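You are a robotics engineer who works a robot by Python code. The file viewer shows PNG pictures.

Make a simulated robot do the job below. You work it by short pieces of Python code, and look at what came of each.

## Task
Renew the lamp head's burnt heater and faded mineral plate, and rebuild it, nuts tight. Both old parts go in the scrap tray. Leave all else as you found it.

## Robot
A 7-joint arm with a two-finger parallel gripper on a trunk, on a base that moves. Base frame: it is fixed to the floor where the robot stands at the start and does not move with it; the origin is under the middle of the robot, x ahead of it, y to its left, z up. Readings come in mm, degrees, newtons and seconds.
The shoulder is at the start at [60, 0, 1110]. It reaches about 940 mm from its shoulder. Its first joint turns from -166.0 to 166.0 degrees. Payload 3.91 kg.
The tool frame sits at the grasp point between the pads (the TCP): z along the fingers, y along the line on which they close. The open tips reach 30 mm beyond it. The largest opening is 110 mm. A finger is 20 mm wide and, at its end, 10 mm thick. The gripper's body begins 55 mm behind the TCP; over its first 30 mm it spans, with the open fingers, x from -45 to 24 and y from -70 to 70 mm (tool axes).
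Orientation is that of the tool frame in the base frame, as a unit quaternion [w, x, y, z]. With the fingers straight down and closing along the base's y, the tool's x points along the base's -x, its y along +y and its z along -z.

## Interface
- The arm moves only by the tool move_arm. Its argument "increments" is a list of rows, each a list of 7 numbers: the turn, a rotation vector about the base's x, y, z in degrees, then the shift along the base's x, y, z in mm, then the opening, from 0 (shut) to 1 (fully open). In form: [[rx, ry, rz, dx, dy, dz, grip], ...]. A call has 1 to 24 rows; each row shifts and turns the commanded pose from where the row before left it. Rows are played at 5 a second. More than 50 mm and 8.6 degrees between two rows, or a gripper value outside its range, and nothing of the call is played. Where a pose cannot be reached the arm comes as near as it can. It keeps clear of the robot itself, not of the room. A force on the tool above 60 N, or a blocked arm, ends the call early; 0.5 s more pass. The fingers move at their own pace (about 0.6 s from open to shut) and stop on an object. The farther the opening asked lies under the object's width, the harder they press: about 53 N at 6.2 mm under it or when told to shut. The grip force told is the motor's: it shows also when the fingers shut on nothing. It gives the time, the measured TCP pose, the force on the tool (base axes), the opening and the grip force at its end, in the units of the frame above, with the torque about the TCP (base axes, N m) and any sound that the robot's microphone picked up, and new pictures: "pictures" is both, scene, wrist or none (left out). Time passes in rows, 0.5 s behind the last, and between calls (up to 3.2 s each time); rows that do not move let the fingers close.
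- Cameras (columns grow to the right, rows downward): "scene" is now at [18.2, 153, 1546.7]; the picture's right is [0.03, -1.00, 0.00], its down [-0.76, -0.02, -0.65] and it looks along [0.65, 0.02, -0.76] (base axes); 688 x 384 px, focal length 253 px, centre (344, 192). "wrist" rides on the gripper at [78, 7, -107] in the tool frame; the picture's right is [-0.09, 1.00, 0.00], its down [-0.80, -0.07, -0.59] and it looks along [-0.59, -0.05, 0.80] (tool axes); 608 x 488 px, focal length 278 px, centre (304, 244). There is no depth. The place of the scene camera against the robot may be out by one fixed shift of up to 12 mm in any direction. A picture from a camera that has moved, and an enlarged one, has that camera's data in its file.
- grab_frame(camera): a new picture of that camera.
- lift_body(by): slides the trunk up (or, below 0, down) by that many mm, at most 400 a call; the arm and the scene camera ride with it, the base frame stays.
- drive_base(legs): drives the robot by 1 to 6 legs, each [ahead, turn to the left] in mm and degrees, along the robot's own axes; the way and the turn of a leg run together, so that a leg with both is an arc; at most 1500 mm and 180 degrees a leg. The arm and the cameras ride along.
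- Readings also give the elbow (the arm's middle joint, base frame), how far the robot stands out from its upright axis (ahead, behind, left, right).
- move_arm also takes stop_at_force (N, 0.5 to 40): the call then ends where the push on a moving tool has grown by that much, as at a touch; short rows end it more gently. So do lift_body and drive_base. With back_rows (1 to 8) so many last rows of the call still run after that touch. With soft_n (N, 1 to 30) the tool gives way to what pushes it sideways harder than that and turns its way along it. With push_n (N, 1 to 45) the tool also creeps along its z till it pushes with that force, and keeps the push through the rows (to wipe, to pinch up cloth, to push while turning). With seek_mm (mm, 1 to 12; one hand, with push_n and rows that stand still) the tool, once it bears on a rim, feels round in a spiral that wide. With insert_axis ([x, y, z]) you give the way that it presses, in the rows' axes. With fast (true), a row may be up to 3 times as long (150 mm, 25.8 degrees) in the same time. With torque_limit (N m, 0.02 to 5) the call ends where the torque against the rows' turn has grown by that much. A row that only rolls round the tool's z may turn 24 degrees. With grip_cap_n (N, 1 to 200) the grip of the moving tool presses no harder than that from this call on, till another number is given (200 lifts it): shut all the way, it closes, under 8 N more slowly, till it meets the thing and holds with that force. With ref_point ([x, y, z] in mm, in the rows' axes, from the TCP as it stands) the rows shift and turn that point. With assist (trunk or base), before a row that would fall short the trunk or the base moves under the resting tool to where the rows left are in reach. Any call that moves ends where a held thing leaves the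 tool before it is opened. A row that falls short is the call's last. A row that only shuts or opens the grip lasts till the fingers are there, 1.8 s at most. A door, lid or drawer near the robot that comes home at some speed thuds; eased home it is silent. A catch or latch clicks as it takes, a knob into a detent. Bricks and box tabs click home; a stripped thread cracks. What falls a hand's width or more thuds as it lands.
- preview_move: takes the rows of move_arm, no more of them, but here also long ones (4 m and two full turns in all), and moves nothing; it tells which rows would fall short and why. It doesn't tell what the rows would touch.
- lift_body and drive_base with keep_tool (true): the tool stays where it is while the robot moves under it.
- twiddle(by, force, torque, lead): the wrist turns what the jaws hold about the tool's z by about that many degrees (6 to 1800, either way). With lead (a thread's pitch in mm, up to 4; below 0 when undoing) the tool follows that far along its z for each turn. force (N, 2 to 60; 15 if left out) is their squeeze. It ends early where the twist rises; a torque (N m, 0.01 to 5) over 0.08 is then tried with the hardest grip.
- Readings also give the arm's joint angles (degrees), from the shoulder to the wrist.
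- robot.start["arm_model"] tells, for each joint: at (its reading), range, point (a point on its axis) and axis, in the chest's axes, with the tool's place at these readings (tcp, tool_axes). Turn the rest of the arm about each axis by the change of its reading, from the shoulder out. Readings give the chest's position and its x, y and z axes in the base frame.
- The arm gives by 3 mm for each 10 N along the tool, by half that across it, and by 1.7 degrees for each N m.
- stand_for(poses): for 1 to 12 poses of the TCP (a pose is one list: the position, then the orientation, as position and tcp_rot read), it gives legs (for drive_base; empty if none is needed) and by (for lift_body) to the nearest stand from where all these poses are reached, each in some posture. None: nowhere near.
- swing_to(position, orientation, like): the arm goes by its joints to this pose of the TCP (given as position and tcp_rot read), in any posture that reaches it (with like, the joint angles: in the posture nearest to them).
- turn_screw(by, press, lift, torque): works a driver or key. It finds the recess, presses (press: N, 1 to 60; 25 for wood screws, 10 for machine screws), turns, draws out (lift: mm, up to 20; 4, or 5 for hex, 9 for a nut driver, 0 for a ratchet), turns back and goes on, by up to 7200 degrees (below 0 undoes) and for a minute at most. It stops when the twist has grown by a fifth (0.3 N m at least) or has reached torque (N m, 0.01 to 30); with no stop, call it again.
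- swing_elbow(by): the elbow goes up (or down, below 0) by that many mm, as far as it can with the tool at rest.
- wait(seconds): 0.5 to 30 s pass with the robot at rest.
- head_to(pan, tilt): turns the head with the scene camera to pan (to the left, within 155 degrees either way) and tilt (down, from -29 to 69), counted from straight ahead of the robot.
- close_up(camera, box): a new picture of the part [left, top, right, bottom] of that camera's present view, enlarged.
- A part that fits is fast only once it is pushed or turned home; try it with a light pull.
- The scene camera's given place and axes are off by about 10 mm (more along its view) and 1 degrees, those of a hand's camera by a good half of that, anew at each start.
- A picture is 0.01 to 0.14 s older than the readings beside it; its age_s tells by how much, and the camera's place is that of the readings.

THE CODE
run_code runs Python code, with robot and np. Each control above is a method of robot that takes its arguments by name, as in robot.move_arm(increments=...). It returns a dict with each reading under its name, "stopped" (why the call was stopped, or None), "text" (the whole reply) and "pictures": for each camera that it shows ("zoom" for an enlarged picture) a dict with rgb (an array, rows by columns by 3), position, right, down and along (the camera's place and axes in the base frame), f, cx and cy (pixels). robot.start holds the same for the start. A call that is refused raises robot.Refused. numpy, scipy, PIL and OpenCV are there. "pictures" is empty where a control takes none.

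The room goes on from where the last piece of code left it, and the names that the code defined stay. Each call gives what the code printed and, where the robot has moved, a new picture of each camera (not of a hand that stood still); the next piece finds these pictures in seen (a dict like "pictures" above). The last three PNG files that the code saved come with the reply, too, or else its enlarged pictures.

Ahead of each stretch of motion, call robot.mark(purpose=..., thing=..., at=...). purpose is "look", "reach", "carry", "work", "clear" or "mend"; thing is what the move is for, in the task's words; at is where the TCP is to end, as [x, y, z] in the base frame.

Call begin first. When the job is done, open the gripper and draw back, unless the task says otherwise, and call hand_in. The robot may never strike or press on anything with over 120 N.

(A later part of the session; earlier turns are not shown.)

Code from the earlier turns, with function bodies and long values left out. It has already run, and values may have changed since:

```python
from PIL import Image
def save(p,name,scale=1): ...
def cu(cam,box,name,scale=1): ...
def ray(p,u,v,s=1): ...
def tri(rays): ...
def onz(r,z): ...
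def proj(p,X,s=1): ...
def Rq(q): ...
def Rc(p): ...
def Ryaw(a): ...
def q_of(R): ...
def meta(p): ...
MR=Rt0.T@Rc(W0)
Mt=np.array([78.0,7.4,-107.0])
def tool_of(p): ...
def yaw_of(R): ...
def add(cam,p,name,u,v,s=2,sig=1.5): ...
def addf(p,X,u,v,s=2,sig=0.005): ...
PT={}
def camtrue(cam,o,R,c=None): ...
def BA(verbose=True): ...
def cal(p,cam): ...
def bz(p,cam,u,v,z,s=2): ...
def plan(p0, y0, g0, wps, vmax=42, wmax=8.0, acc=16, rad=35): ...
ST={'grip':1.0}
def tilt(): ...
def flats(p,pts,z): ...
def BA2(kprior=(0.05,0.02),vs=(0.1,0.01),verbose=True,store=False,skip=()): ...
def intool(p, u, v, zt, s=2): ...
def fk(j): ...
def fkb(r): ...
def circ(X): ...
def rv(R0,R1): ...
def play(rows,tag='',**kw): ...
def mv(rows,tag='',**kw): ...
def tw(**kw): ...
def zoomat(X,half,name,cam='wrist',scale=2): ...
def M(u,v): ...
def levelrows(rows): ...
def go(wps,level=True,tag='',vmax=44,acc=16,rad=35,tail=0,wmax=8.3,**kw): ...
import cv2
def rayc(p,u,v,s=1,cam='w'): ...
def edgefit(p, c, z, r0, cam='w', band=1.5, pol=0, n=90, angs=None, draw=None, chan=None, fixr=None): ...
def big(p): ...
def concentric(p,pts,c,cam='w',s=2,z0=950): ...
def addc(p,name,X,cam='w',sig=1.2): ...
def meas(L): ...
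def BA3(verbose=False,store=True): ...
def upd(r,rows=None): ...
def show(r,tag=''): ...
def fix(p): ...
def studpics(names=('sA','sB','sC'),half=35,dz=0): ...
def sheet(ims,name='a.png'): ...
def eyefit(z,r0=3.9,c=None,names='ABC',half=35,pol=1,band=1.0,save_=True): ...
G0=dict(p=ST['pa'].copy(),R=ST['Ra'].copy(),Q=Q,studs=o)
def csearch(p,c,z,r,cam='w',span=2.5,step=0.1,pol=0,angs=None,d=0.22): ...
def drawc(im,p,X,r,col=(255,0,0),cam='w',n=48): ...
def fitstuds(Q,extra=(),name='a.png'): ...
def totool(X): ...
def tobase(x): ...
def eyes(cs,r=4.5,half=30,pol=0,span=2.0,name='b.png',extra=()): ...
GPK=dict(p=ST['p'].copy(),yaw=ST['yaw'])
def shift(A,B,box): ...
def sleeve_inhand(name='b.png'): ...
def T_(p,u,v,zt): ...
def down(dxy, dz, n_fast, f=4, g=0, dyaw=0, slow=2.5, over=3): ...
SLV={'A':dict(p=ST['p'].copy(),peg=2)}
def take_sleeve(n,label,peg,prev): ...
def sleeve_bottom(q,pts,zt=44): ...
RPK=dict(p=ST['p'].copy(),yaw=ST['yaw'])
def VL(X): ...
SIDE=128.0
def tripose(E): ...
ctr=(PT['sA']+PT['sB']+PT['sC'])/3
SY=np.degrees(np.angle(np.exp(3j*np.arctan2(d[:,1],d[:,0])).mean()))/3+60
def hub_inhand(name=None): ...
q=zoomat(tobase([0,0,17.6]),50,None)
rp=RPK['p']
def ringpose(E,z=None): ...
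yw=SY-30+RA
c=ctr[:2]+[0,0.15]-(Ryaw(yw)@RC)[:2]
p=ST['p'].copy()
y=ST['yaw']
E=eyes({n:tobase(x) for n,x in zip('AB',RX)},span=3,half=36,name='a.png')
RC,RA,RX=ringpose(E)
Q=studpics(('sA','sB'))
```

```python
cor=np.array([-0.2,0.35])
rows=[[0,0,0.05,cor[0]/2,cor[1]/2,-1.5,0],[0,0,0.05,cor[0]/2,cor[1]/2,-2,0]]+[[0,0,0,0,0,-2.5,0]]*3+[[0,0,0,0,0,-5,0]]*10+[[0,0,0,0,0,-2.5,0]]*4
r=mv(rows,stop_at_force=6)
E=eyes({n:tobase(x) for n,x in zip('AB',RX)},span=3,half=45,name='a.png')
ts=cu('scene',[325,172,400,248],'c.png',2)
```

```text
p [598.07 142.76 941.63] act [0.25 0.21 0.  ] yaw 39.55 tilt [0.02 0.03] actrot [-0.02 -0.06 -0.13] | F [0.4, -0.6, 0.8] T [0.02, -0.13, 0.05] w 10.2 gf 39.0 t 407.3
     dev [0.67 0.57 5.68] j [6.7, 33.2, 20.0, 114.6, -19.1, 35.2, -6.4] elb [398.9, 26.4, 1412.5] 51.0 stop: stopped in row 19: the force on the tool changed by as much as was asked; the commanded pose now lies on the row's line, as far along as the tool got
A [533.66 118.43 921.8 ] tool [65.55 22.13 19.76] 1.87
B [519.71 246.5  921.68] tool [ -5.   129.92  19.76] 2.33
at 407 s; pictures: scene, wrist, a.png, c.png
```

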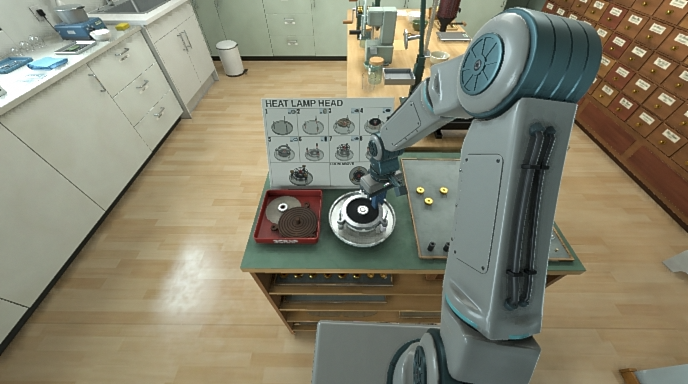

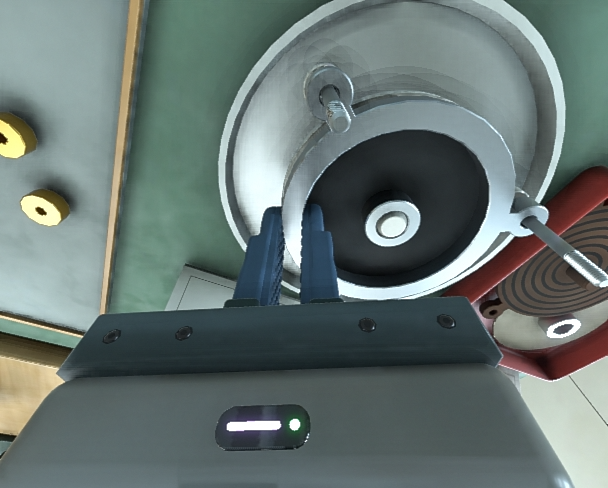

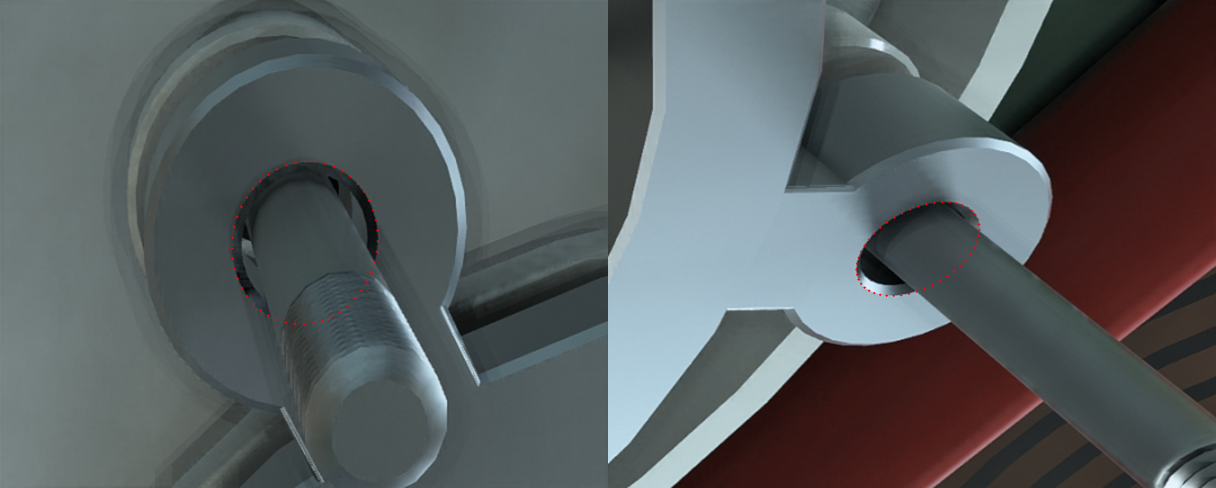

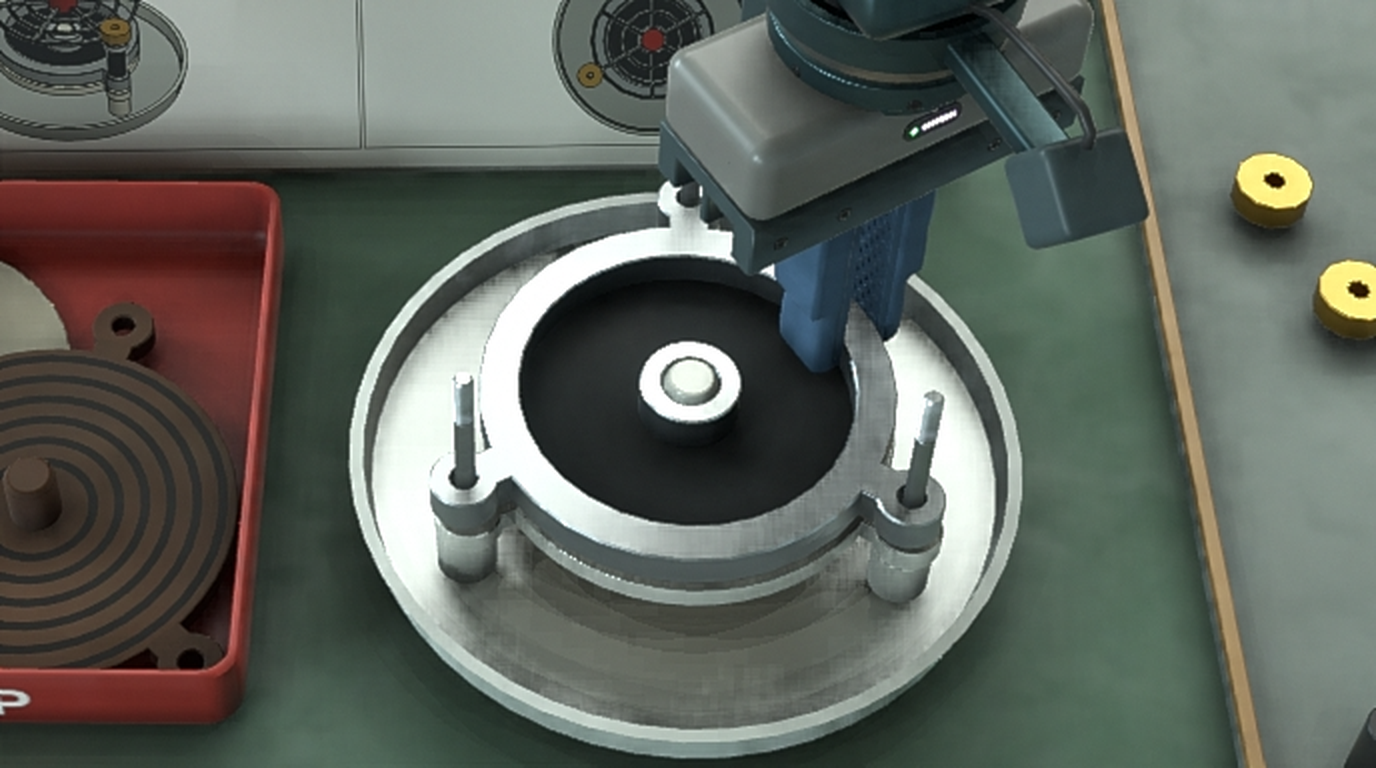

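```python
def sleeve_measure(n):
    q=zoomat((tobase([0,0,15])+PT['s'+n])/2,55,None);im=big(q)
    X=tobase([0,0,14.5]);T,sc=csearch(q,X,X[2],4.15,span=2.2,pol=1);drawc(im,q,T,4.15,n=24)
    X=tobase([0,0,43.7]);an=ST['yaw']+180+np.linspace(-55,55,30);B,sc2=csearch(q,X,X[2],8.0,span=2.2,pol=1,angs=an,d=0.3);drawc(im,q,B,8.0,col=(0,255,0))
    S,sc3=csearch(q,PT['s'+n],PT['s'+n][2],1.95);drawc(im,q,S,1.95,n=20)
    Image.fromarray(im).save('a.png')
    print('top',totool(T),'%.1f'%sc,'bottom',totool(B),'%.1f'%sc2,'stud',S-PT['s'+n],'%.1f'%sc3,'stud-bottom',(S-B)[:2],'act',ST['pa']-ST['p'])
    return T,B,S
def fetch_sleeve(n,label,prev,gopen):
    p=ST['p'].copy();y=ST['yaw'];sp_=SLV[n]['p'][:2];c=PT['s'+n][:2]
    robot.mark(purpose='clear',thing=prev,at=[p[0],p[1],1010])
    mv([[0,0,0,0,0,0,gopen],[0,0,0,0,0,0,gopen]])
    q=zoomat(np.r_[ctr[:2],925],170,'b.png')
    robot.mark(purpose='reach',thing=label,at=[*sp_,908.6])
    u=(p[:2]-sp_)/np.linalg.norm(p[:2]-sp_)
    go([([p[0],p[1],1030],y,gopen),([*(sp_+u*45),1015],66.4,28),([*sp_,975],66.4,28),([*sp_,908.6],66.4,28)],rad=25,acc=12)
    mv([[0,0,0,0,0,0,0]],grip_cap_n=25)
    robot.mark(purpose='carry',thing=label,at=[*c,966])
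    u=(c-sp_)/np.linalg.norm(c-sp_)
    go([([*sp_,975],66.4,0),([*(sp_+u*70),1040],66.4,0),([*c,1048],66.4,0),([*c,1035],66.4,0)],rad=30,vmax=38,acc=10,tail=1)
    return sleeve_measure(n)
T,B,S=fetch_sleeve('B','sleeve (near left)','clamp ring',22)
```

```text
p [597.9  142.61 941.61] act [-0.26 -0.21 -0.01] yaw 39.51 tilt [0.04 0.05] actrot [-0.04 -0.07 -0.11] | F [0.14, -0.24, 0.06] T [0.02, -0.03, 0.02] w 22.2 gf 0.0 t 408.1
     dev [-0.66 -0.55 -0.04] j [6.7, 33.1, 20.0, 114.8, -19.1, 35.1, -6.3] elb [396.0, 27.5, 1412.1] 51.0 stop: None
 p [497.18 -21.29 908.68] act [0.04 0.49 0.39] yaw 66.40 tilt [ 0.01 -0.01] actrot [-0.18  0.27  0.04] | F [0.5, 0.8, -0.1] T [0.03, 0.02, -0.01] w 27.1 gf 0.1 t 410.9
     dev [0.05 0.64 0.53] j [27.5, 27.2, 16.5, 136.8, -24.5, 18.8, -48.8] elb [355.9, -46.9, 1435.2] 51.0 stop: None
 p [497.19 -21.12 908.8 ] act [0.   0.24 0.11] yaw 66.40 tilt [ 0.07 -0.09] actrot [-0.12  0.16  0.  ] | F [0.04, -0.1, -0.08] T [0.0, -0.01, 0.03] w 14.1 gf 14.9 t 411.8
     dev [0.   0.61 0.33] j [27.4, 27.2, 16.4, 136.8, -24.5, 18.8, -48.7] elb [354.2, -49.3, 1433.9] 51.0 stop: None
 p [ 519.15  244.53 1034.94] act [-0.04  0.23 -0.38] yaw 66.40 tilt [ 0.01 -0.02] actrot [-0.22  0.31  0.05] | F [0.5, 0.1, -0.1] T [0.01, 0.0, 0.0] w 14.0 gf 25.4 t 415.1
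     dev [-0.05  0.29 -0.5 ] j [4.7, 21.9, 36.2, 116.9, -17.6, 46.9, -17.6] elb [327.6, 40.3, 1451.5] 51.0 stop: None
top [-0.33  0.25 14.5 ] 2.2 bottom [-0.18  0.08 43.7 ] 2.8 stud [-0.2  0.3  0. ] 2.2 stud-bottom [0.09 0.02] act [-0.04  0.23 -0.38]
at 415 s; pictures: scene, wrist, b.png, a.png
```

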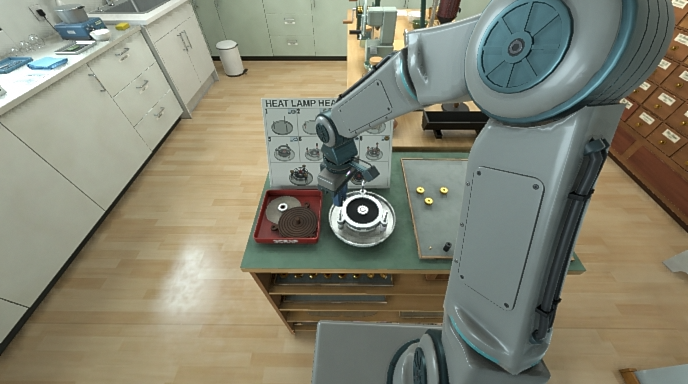

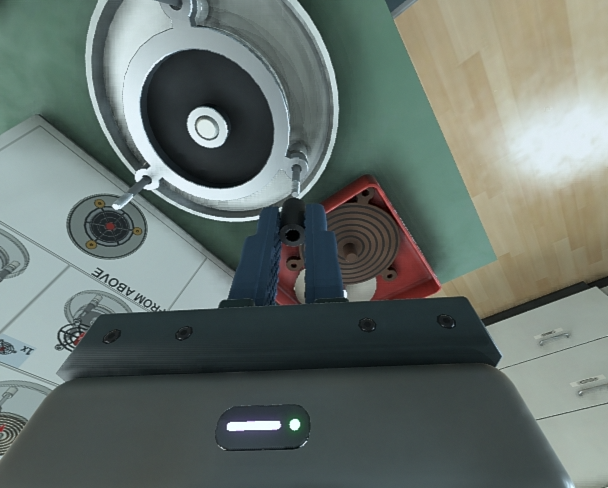

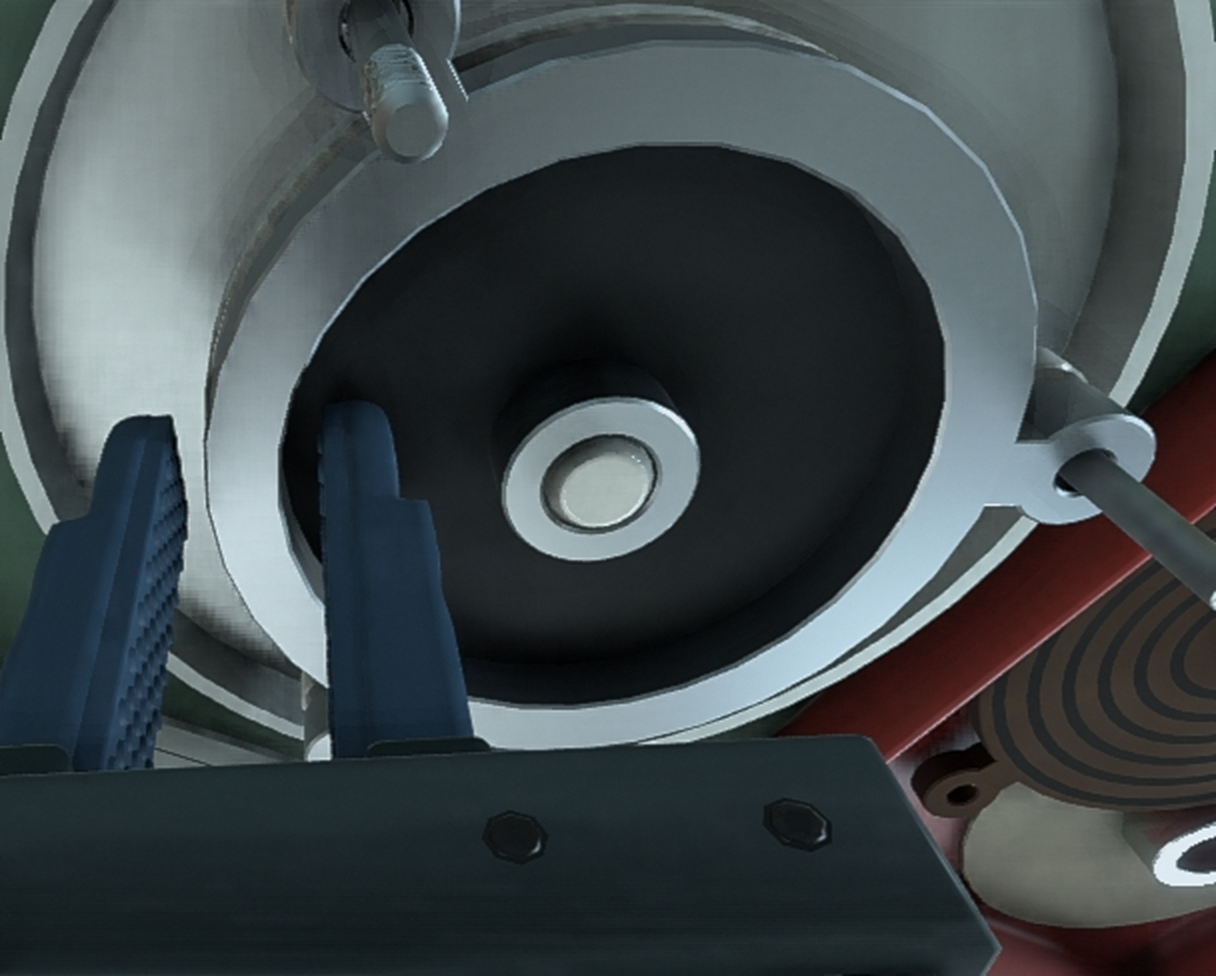

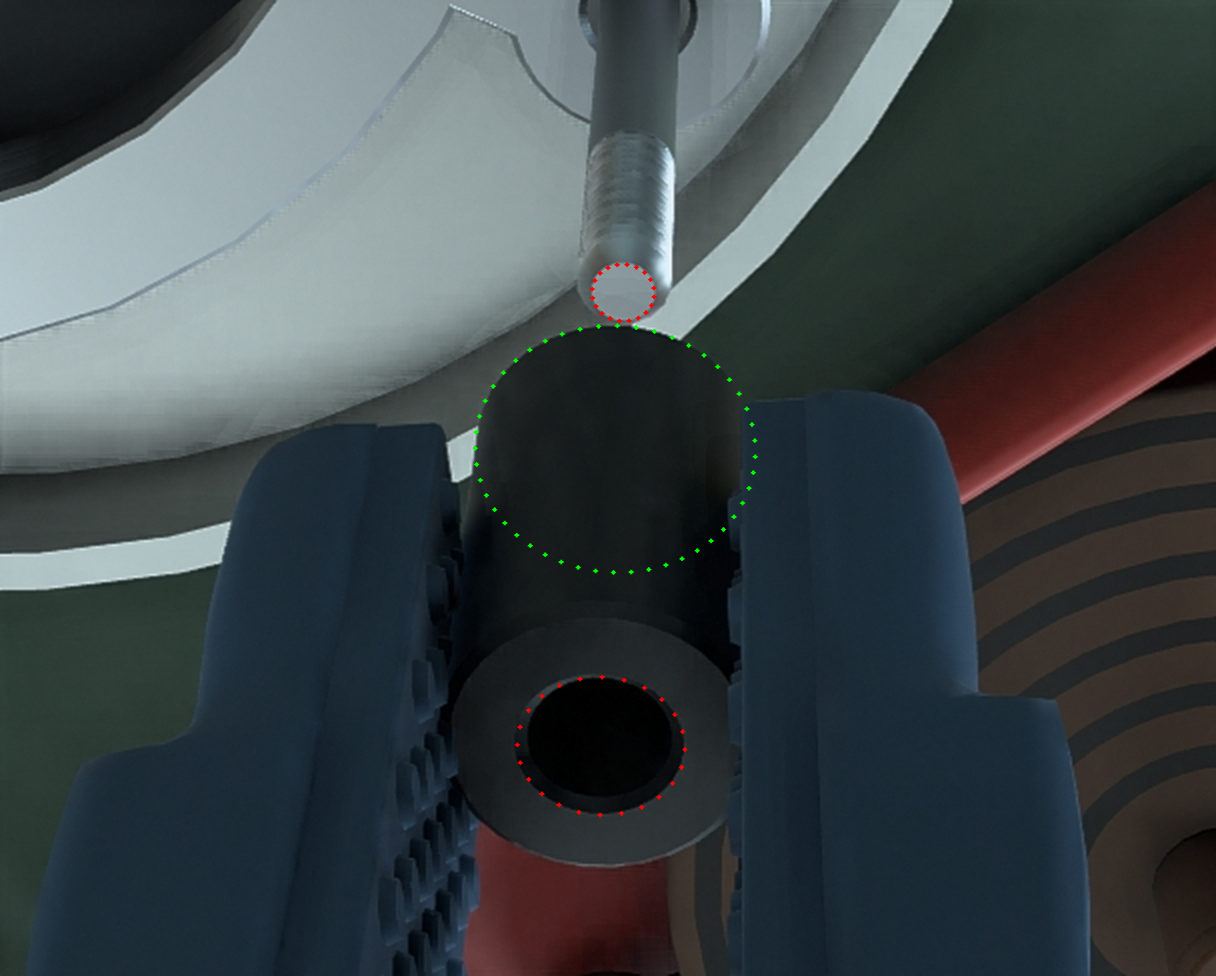

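```python
def seat_sleeve(T,B,S):
    cor=(S-B)[:2]+0.5*(ST['pa']-ST['p'])[:2];print('cor',cor)
    assert np.linalg.norm(cor)<2.5
    r=down(cor,ST['p'][2]-965.8,0,f=7,over=4);return ST['p'][2]<967.5
ok=seat_sleeve(T,B,S)
if ok: T,B,S=fetch_sleeve('C','sleeve (far)','sleeve (near left)',28)
```

```text
cor [0.07 0.14]
 p [519.23 244.79 965.85] act [0.01 0.15 0.  ] yaw 66.41 tilt [ 0.06 -0.08] actrot [-0.11  0.14  0.01] | F [-0.1, -0.2, 1.7] T [-0.01, -0.04, 0.01] w 14.0 gf 25.8 t 419.1
     dev [0.02 0.4  4.05] j [-0.2, 29.2, 30.9, 119.7, -24.3, 37.5, -11.8] elb [367.5, 58.6, 1428.5] 52.0 stop: stopped in row 17: the force on the tool changed by as much as was asked; the commanded pose now lies on the row's line, as far along as the tool got
 p [519.24 244.82 965.61] act [ 0.02  0.04 -0.12] yaw 66.40 tilt [ 0.11 -0.14] actrot [-0.1   0.13 -0.01] | F [0.08, 0.12, 0.3] T [0.02, 0.01, 0.01] w 28.0 gf 0.0 t 419.8
     dev [ 0.05  0.1  -0.46] j [-0.2, 29.3, 30.8, 119.7, -24.3, 37.5, -11.8] elb [367.8, 60.5, 1430.0] 52.0 stop: None
 p [502.98 -66.48 908.49] act [-0.2   0.49 -0.53] yaw 66.40 tilt [ 0.01 -0.02] actrot [-0.17  0.34  0.06] | F [-0.3, -1.2, 1.0] T [0.01, -0.03, 0.01] w 28.0 gf 0.0 t 423.1
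     dev [-0.26  0.63 -0.73] j [34.5, 28.3, 16.5, 134.4, -23.8, 20.2, -56.8] elb [350.4, -74.5, 1430.4] 52.0 stop: None
 p [502.93 -66.32 908.52] act [-0.07  0.23  0.03] yaw 66.43 tilt [ 0.08 -0.1 ] actrot [-0.16  0.17  0.05] | F [-0.05, 0.06, 0.35] T [0.01, -0.01, 0.0] w 14.1 gf 20.9 t 424.3
     dev [-0.17  0.6   0.08] j [34.5, 28.2, 16.5, 134.4, -23.8, 20.3, -56.8] elb [352.2, -75.8, 1429.6] 52.0 stop: None
 p [ 636.44  193.27 1034.91] act [ 0.08 -0.43 -0.59] yaw 66.40 tilt [-0.01 -0.  ] actrot [0.11 0.02 0.07] | F [0.7, 0.9, -0.8] T [0.02, 0.02, -0.01] w 14.0 gf 26.1 t 427.5
     dev [ 0.11 -0.55 -0.78] j [9.5, 31.6, 30.9, 100.5, -19.4, 53.3, -30.1] elb [384.6, 22.4, 1421.3] 52.0 stop: None
top [-0.64  0.28 14.5 ] 2.3 bottom [ 0.12  2.02 43.7 ] 2.3 stud [-0.2  0.3  0. ] 2.5 stud-bottom [ 1.63 -0.01] act [ 0.08 -0.43 -0.59]
at 428 s; pictures: scene, wrist, b.png, a.png
```

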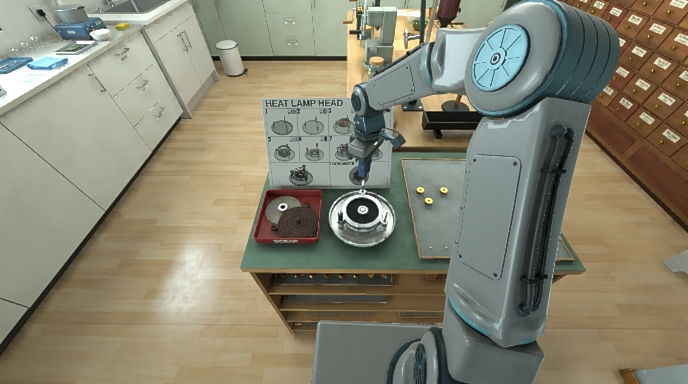

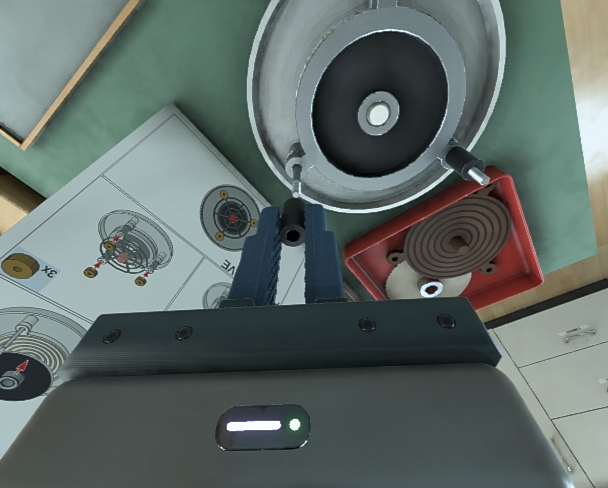

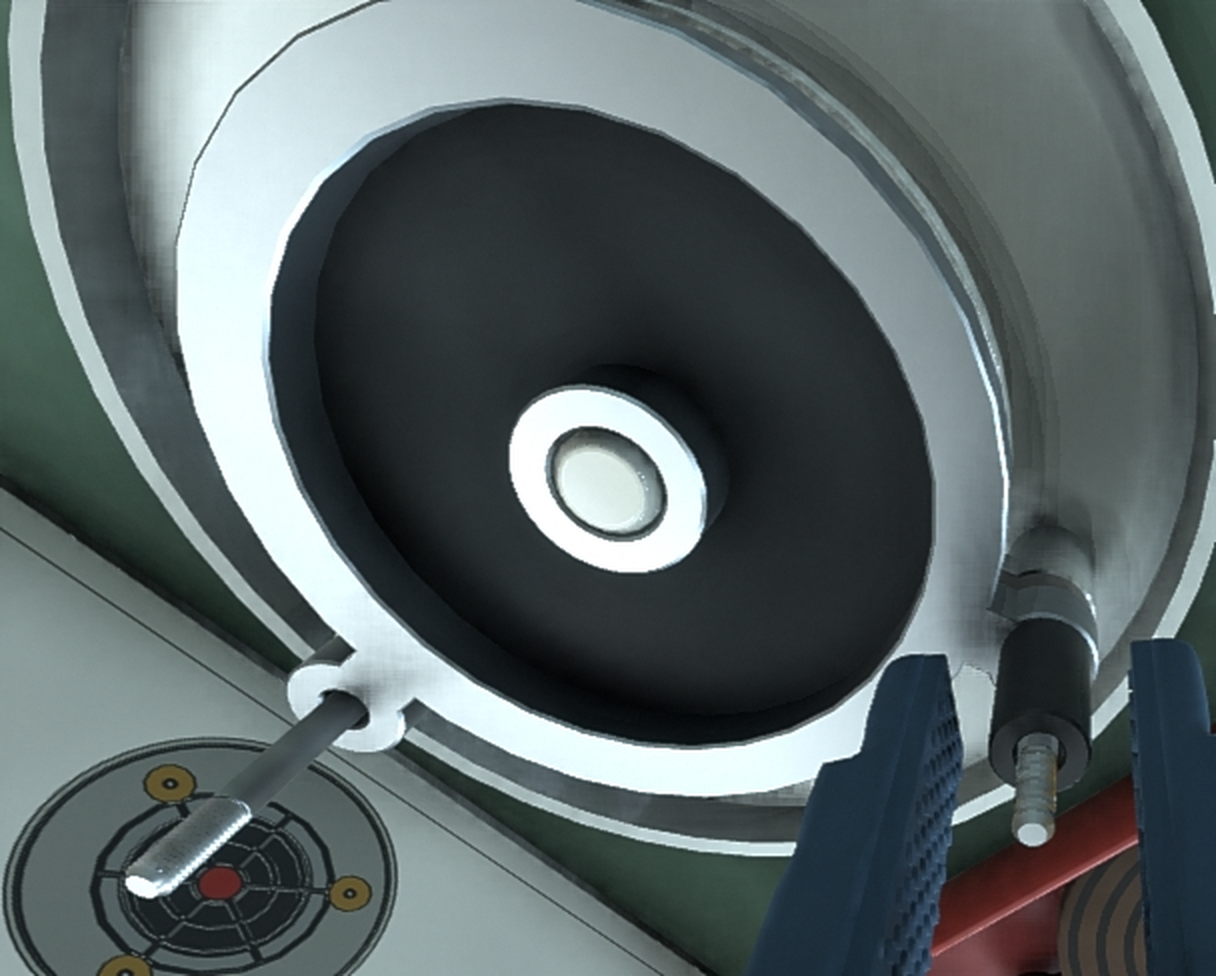

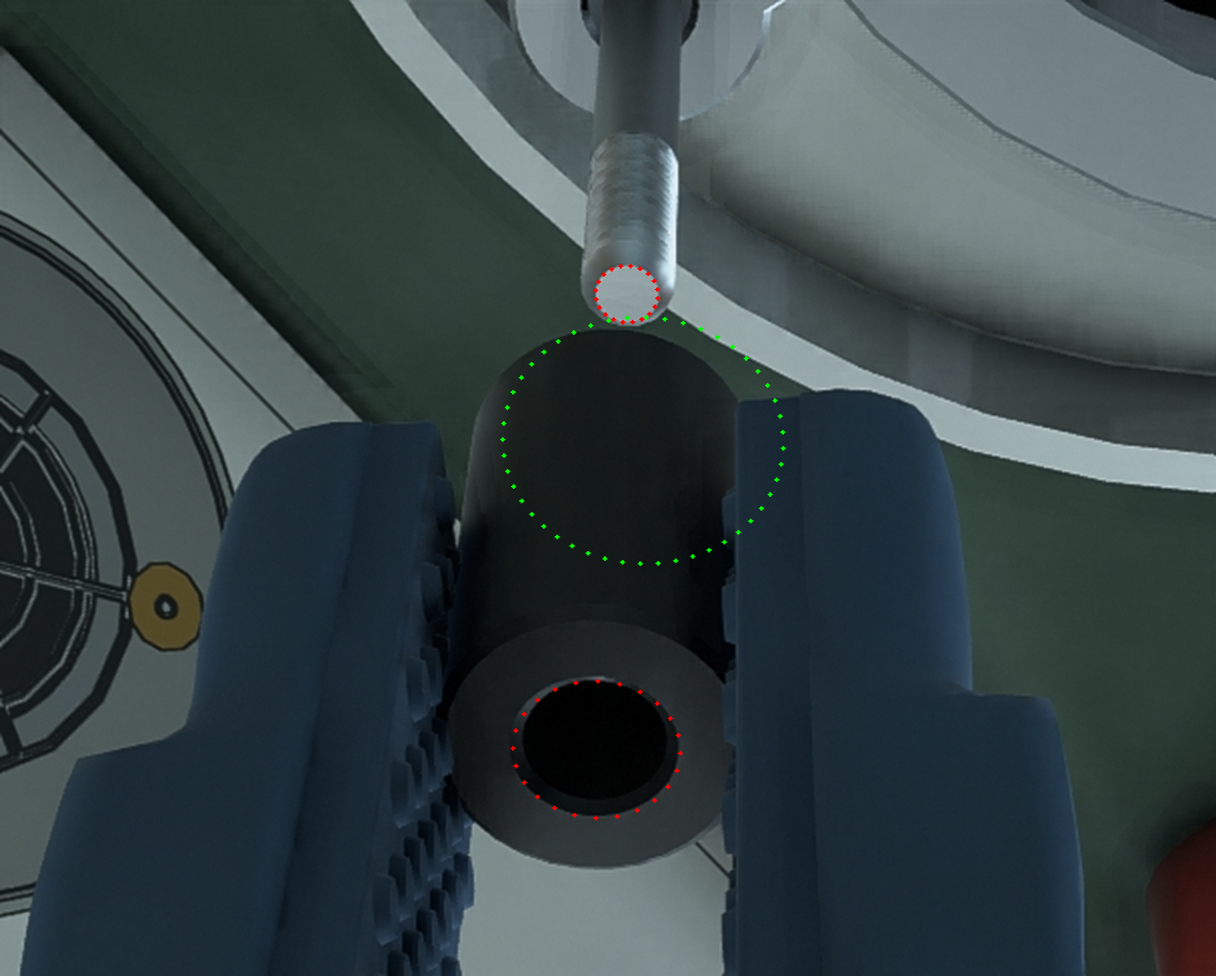

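```python
B=tobase([-0.55,0.1,43.7])
ok=seat_sleeve(T,B,S)
if ok: T,B,S=fetch_sleeve('A','sleeve (near right)','sleeve (far)',28)
```

```text
cor [-0.36 -0.07]
 p [636.29 193.39 966.26] act [0.24 0.23 0.  ] yaw 66.43 tilt [-0.04  0.  ] actrot [ 0.07 -0.    0.04] | F [-0.3, -0.3, 1.2] T [-0.02, 0.02, 0.0] w 14.0 gf 26.5 t 431.4
     dev [0.67 0.62 4.47] j [6.9, 37.5, 27.4, 103.2, -23.2, 44.9, -27.1] elb [416.3, 29.5, 1394.3] 51.0 stop: stopped in row 17: the force on the tool changed by as much as was asked; the commanded pose now lies on the row's line, as far along as the tool got
 p [636.41 193.52 966.2 ] act [ 0.17  0.19 -0.03] yaw 66.44 tilt [-0.06 -0.  ] actrot [0.05 0.   0.03] | F [0.19, -0.04, 0.43] T [0.01, -0.01, 0.0] w 28.1 gf 0.0 t 432.2
     dev [ 0.44  0.48 -0.13] j [6.9, 37.5, 27.4, 103.2, -23.2, 44.9, -27.1] elb [416.3, 29.5, 1394.3] 51.0 stop: None
 p [ 510.1  -110.26  908.51] act [-0.26 -0.24 -0.46] yaw 66.40 tilt [-0.01 -0.  ] actrot [0.16 0.05 0.07] | F [0.0, -0.8, 0.3] T [0.04, -0.05, 0.03] w 28.1 gf 0.2 t 435.4
     dev [-0.34 -0.31 -0.63] j [41.6, 29.9, 17.2, 131.0, -22.8, 22.0, -64.7] elb [348.4, -105.0, 1423.2] 51.0 stop: None
 p [ 510.07 -110.36  908.27] act [-0.05 -0.14 -0.23] yaw 66.42 tilt [-0.04 -0.01] actrot [0.07 0.01 0.04] | F [-0.12, -0.15, -0.25] T [0.01, -0.02, 0.0] w 13.8 gf 21.1 t 436.7
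     dev [-0.12 -0.35 -0.67] j [41.5, 29.9, 17.1, 131.0, -22.9, 21.9, -64.6] elb [348.4, -105.0, 1423.2] 51.0 stop: None
 p [ 533.52  117.37 1035.04] act [ 0.45 -0.12  0.25] yaw 66.40 tilt [-0.01 -0.  ] actrot [0.1  0.03 0.03] | F [0.2, -0.5, -0.4] T [0.01, 0.02, -0.03] w 13.8 gf 21.0 t 440.0
     dev [ 0.58 -0.16  0.33] j [23.8, 16.4, 36.5, 124.3, -13.9, 43.3, -37.6] elb [295.0, -1.2, 1468.0] 51.0 stop: None
top [-0.9   0.18 14.5 ] 2.4 bottom [ 1.58 -1.89 43.7 ] 2.4 stud [0.  0.3 0. ] 2.4 stud-bottom [-1.58  2.55] act [ 0.45 -0.12  0.25]
at 440 s; pictures: scene, wrist, b.png, a.png
```

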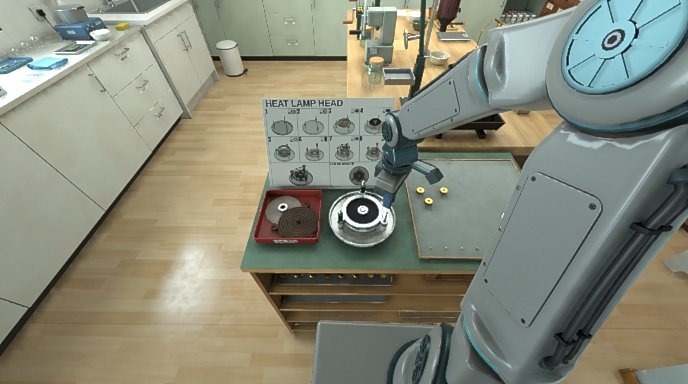

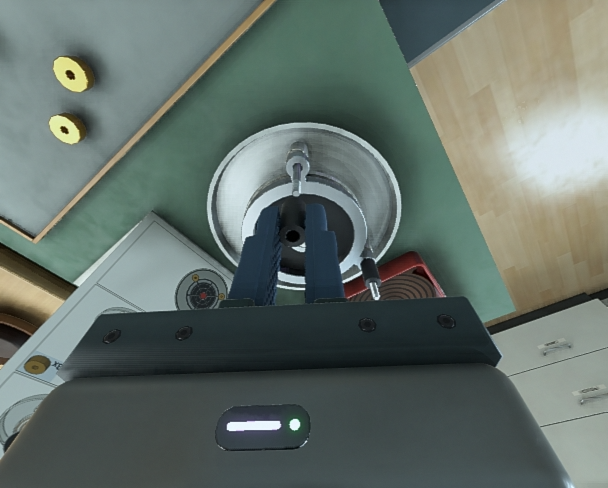

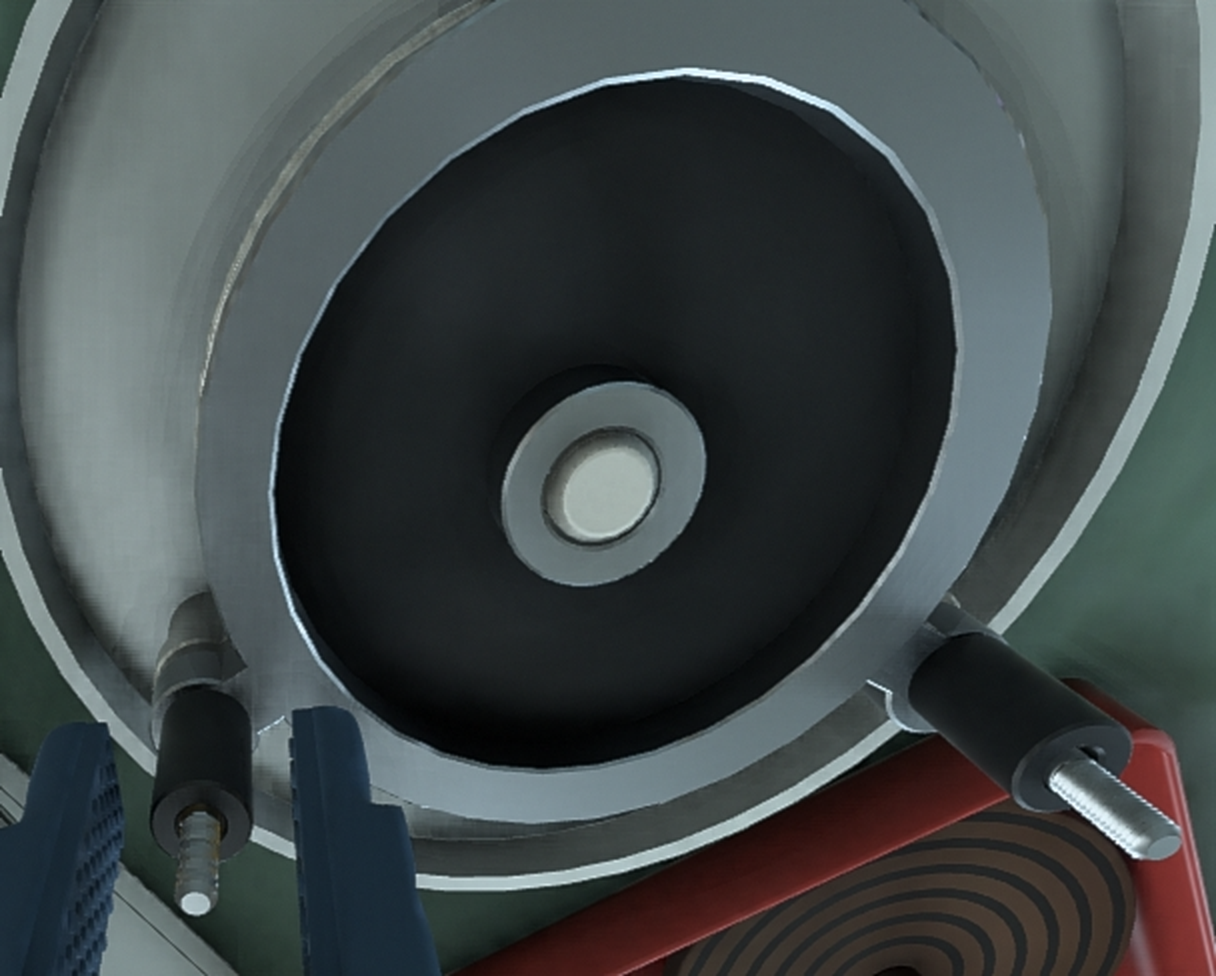

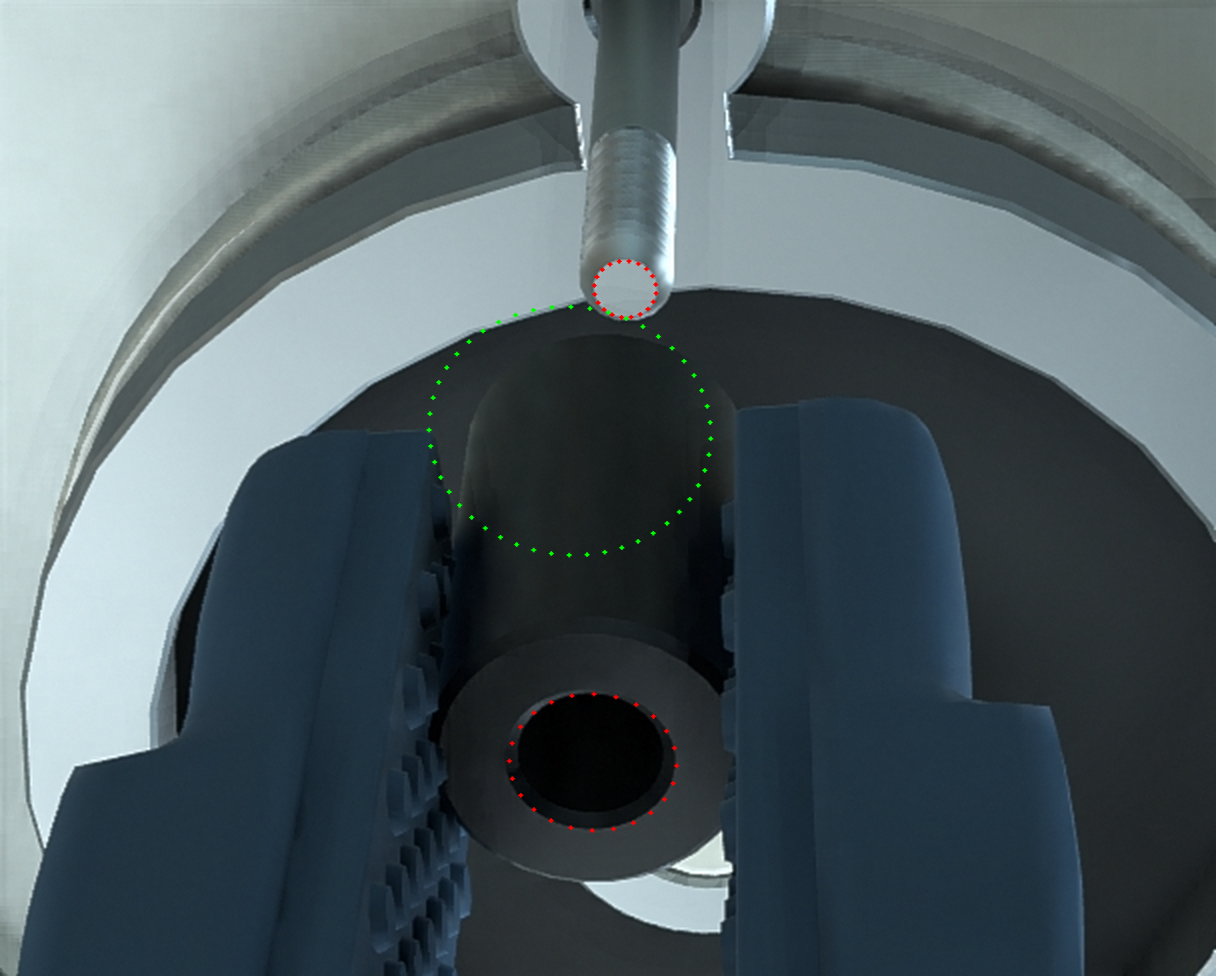

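```python
B=tobase([-0.55,0.05,43.7])
ok=seat_sleeve(T,B,S)
if ok:
    p=ST['p'].copy();y=ST['yaw'];gp=GPK['p'][:2]
    robot.mark(purpose='clear',thing='sleeve (near right)',at=[p[0],p[1],1010])
    mv([[0,0,0,0,0,0,28],[0,0,0,0,0,0,28]])
    robot.mark(purpose='reach',thing='guard',at=[*gp,902.3])
    go([([p[0],p[1],1030],y,30),([600,-190,1010],66.4,36),([*gp,965],66.4,36),([*gp,928],66.4,36)],rad=25,acc=14)
    E=eyes({n:tobase(np.r_[G0['eyes'][n][:2]*0.994,ST['pa'][2]-871]) for n in 'ABC'},span=3,name='a.png')
    GC,GA,GX=tripose(E);print(tobase(GC))
    ts=cu('scene',[325,172,400,248],'c.png',2)
```

```text
cor [-0.43 -0.23]
 p [533.24 117.18 994.97] act [0.17 0.04 0.01] yaw 66.42 tilt [-0.04 -0.  ] actrot [ 0.08 -0.    0.04] | F [-0.4, 0.5, -0.1] T [0.0, -0.01, -0.02] w 13.8 gf 21.0 t 442.5
     dev [ 0.48  0.11 33.19] j [20.5, 21.1, 33.3, 126.3, -18.8, 37.3, -33.3] elb [325.3, -3.7, 1455.6] 51.0 stop: stopped in row 10: the force on the tool changed by as much as was asked; the commanded pose now lies on the row's line, as far along as the tool got
at 443 s; pictures: scene, wrist
```

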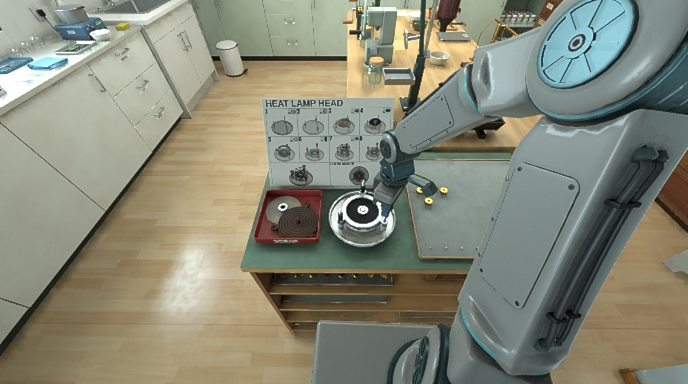

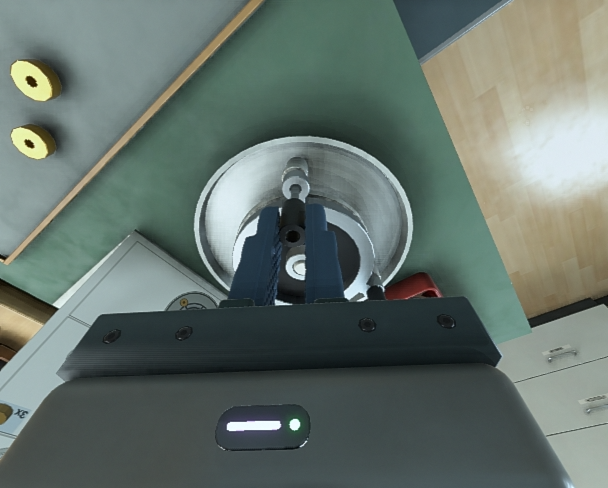

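```python
q=zoomat(np.r_[PT['sA'][:2],950],50,None);im=big(q)
X=tobase([0,0,14.5]);T,sc=csearch(q,X,X[2],4.15,span=2.2,pol=1);drawc(im,q,T,4.15,n=24);print(totool(T),T)
L,sc=csearch(q,np.r_[PT['sA'][:2],922],922,4.5,span=2);drawc(im,q,L,4.5,n=24);print('ring hole',L,totool(L))
for z in (935,945): 
    for s in (1,-1): 
        u,v=proj(cal(q,'w'),np.r_[PT['sA'][:2],z]+s*3.1*ST['Ra'][:,1],2);cv2.circle(im,(int(u),int(v)),2,(0,255,0),-1)
Image.fromarray(im).save('a.png')
ts=cu('scene',[365,185,410,240],'c.png',2)
```

```text
[-0.94  0.08 14.5 ] [533.72 118.15 980.48]
ring hole [533.67 118.09 922.  ] [-0.75  0.05 72.98]
at 443 s; pictures: a.png, c.png
```

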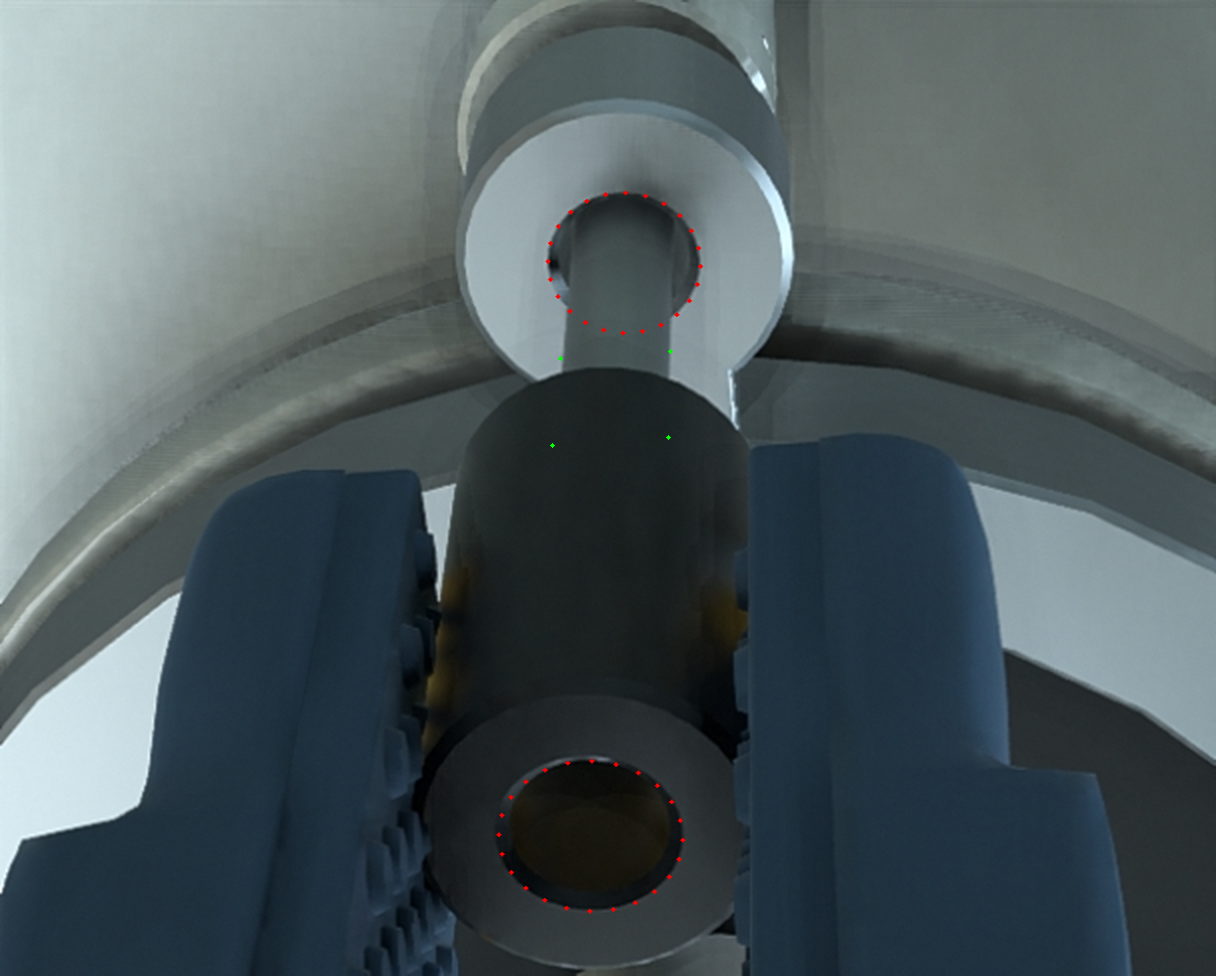

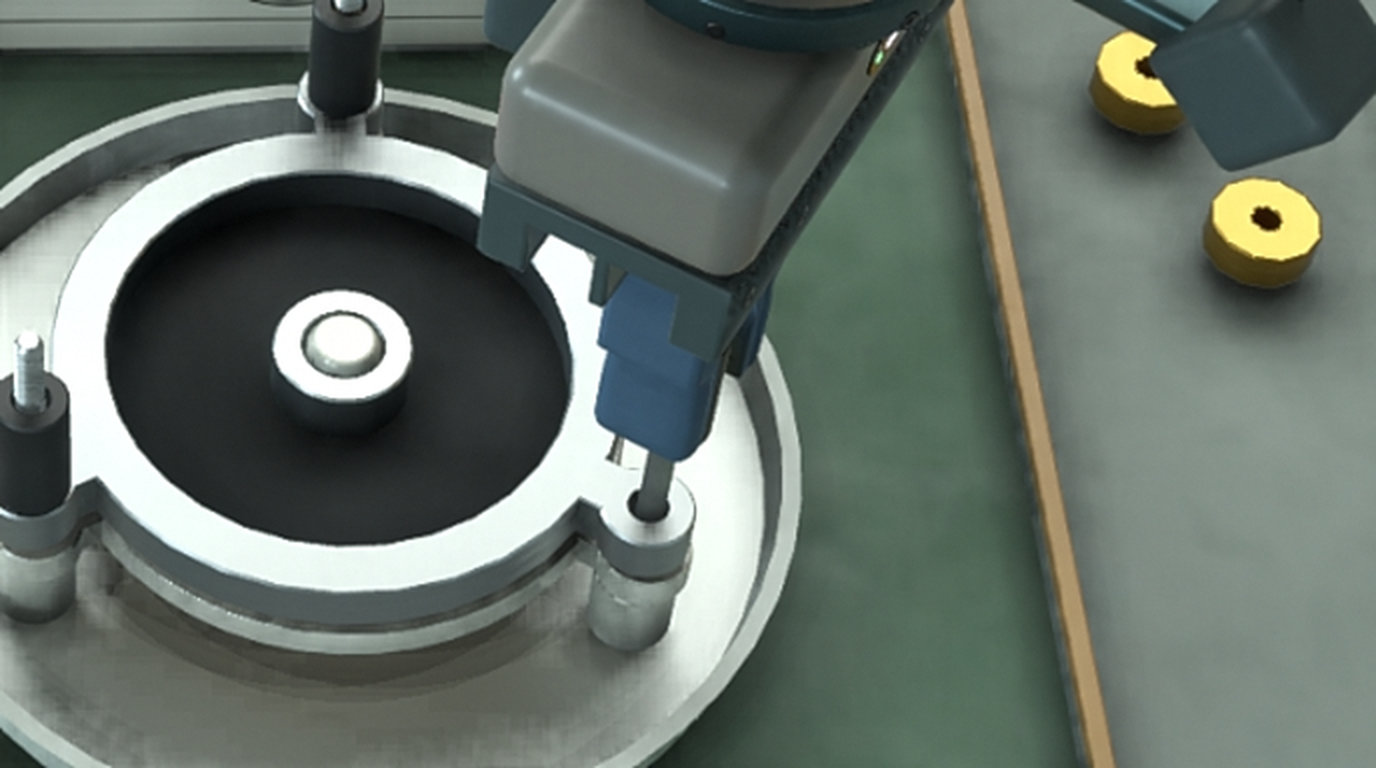

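```python
import inspect
q=zoomat(np.array([533.5,117.6,960]),45,'a.png')
cu('scene',[325,172,400,248],'c.png',2)
r=robot.grab_frame(camera='wrist')
from PIL import Image
Image.fromarray(r['pictures']['wrist']['rgb']).resize((1216,976),Image.LANCZOS).save('w.png')
```

```text
at 443 s; pictures: a.png, c.png, w.png
```

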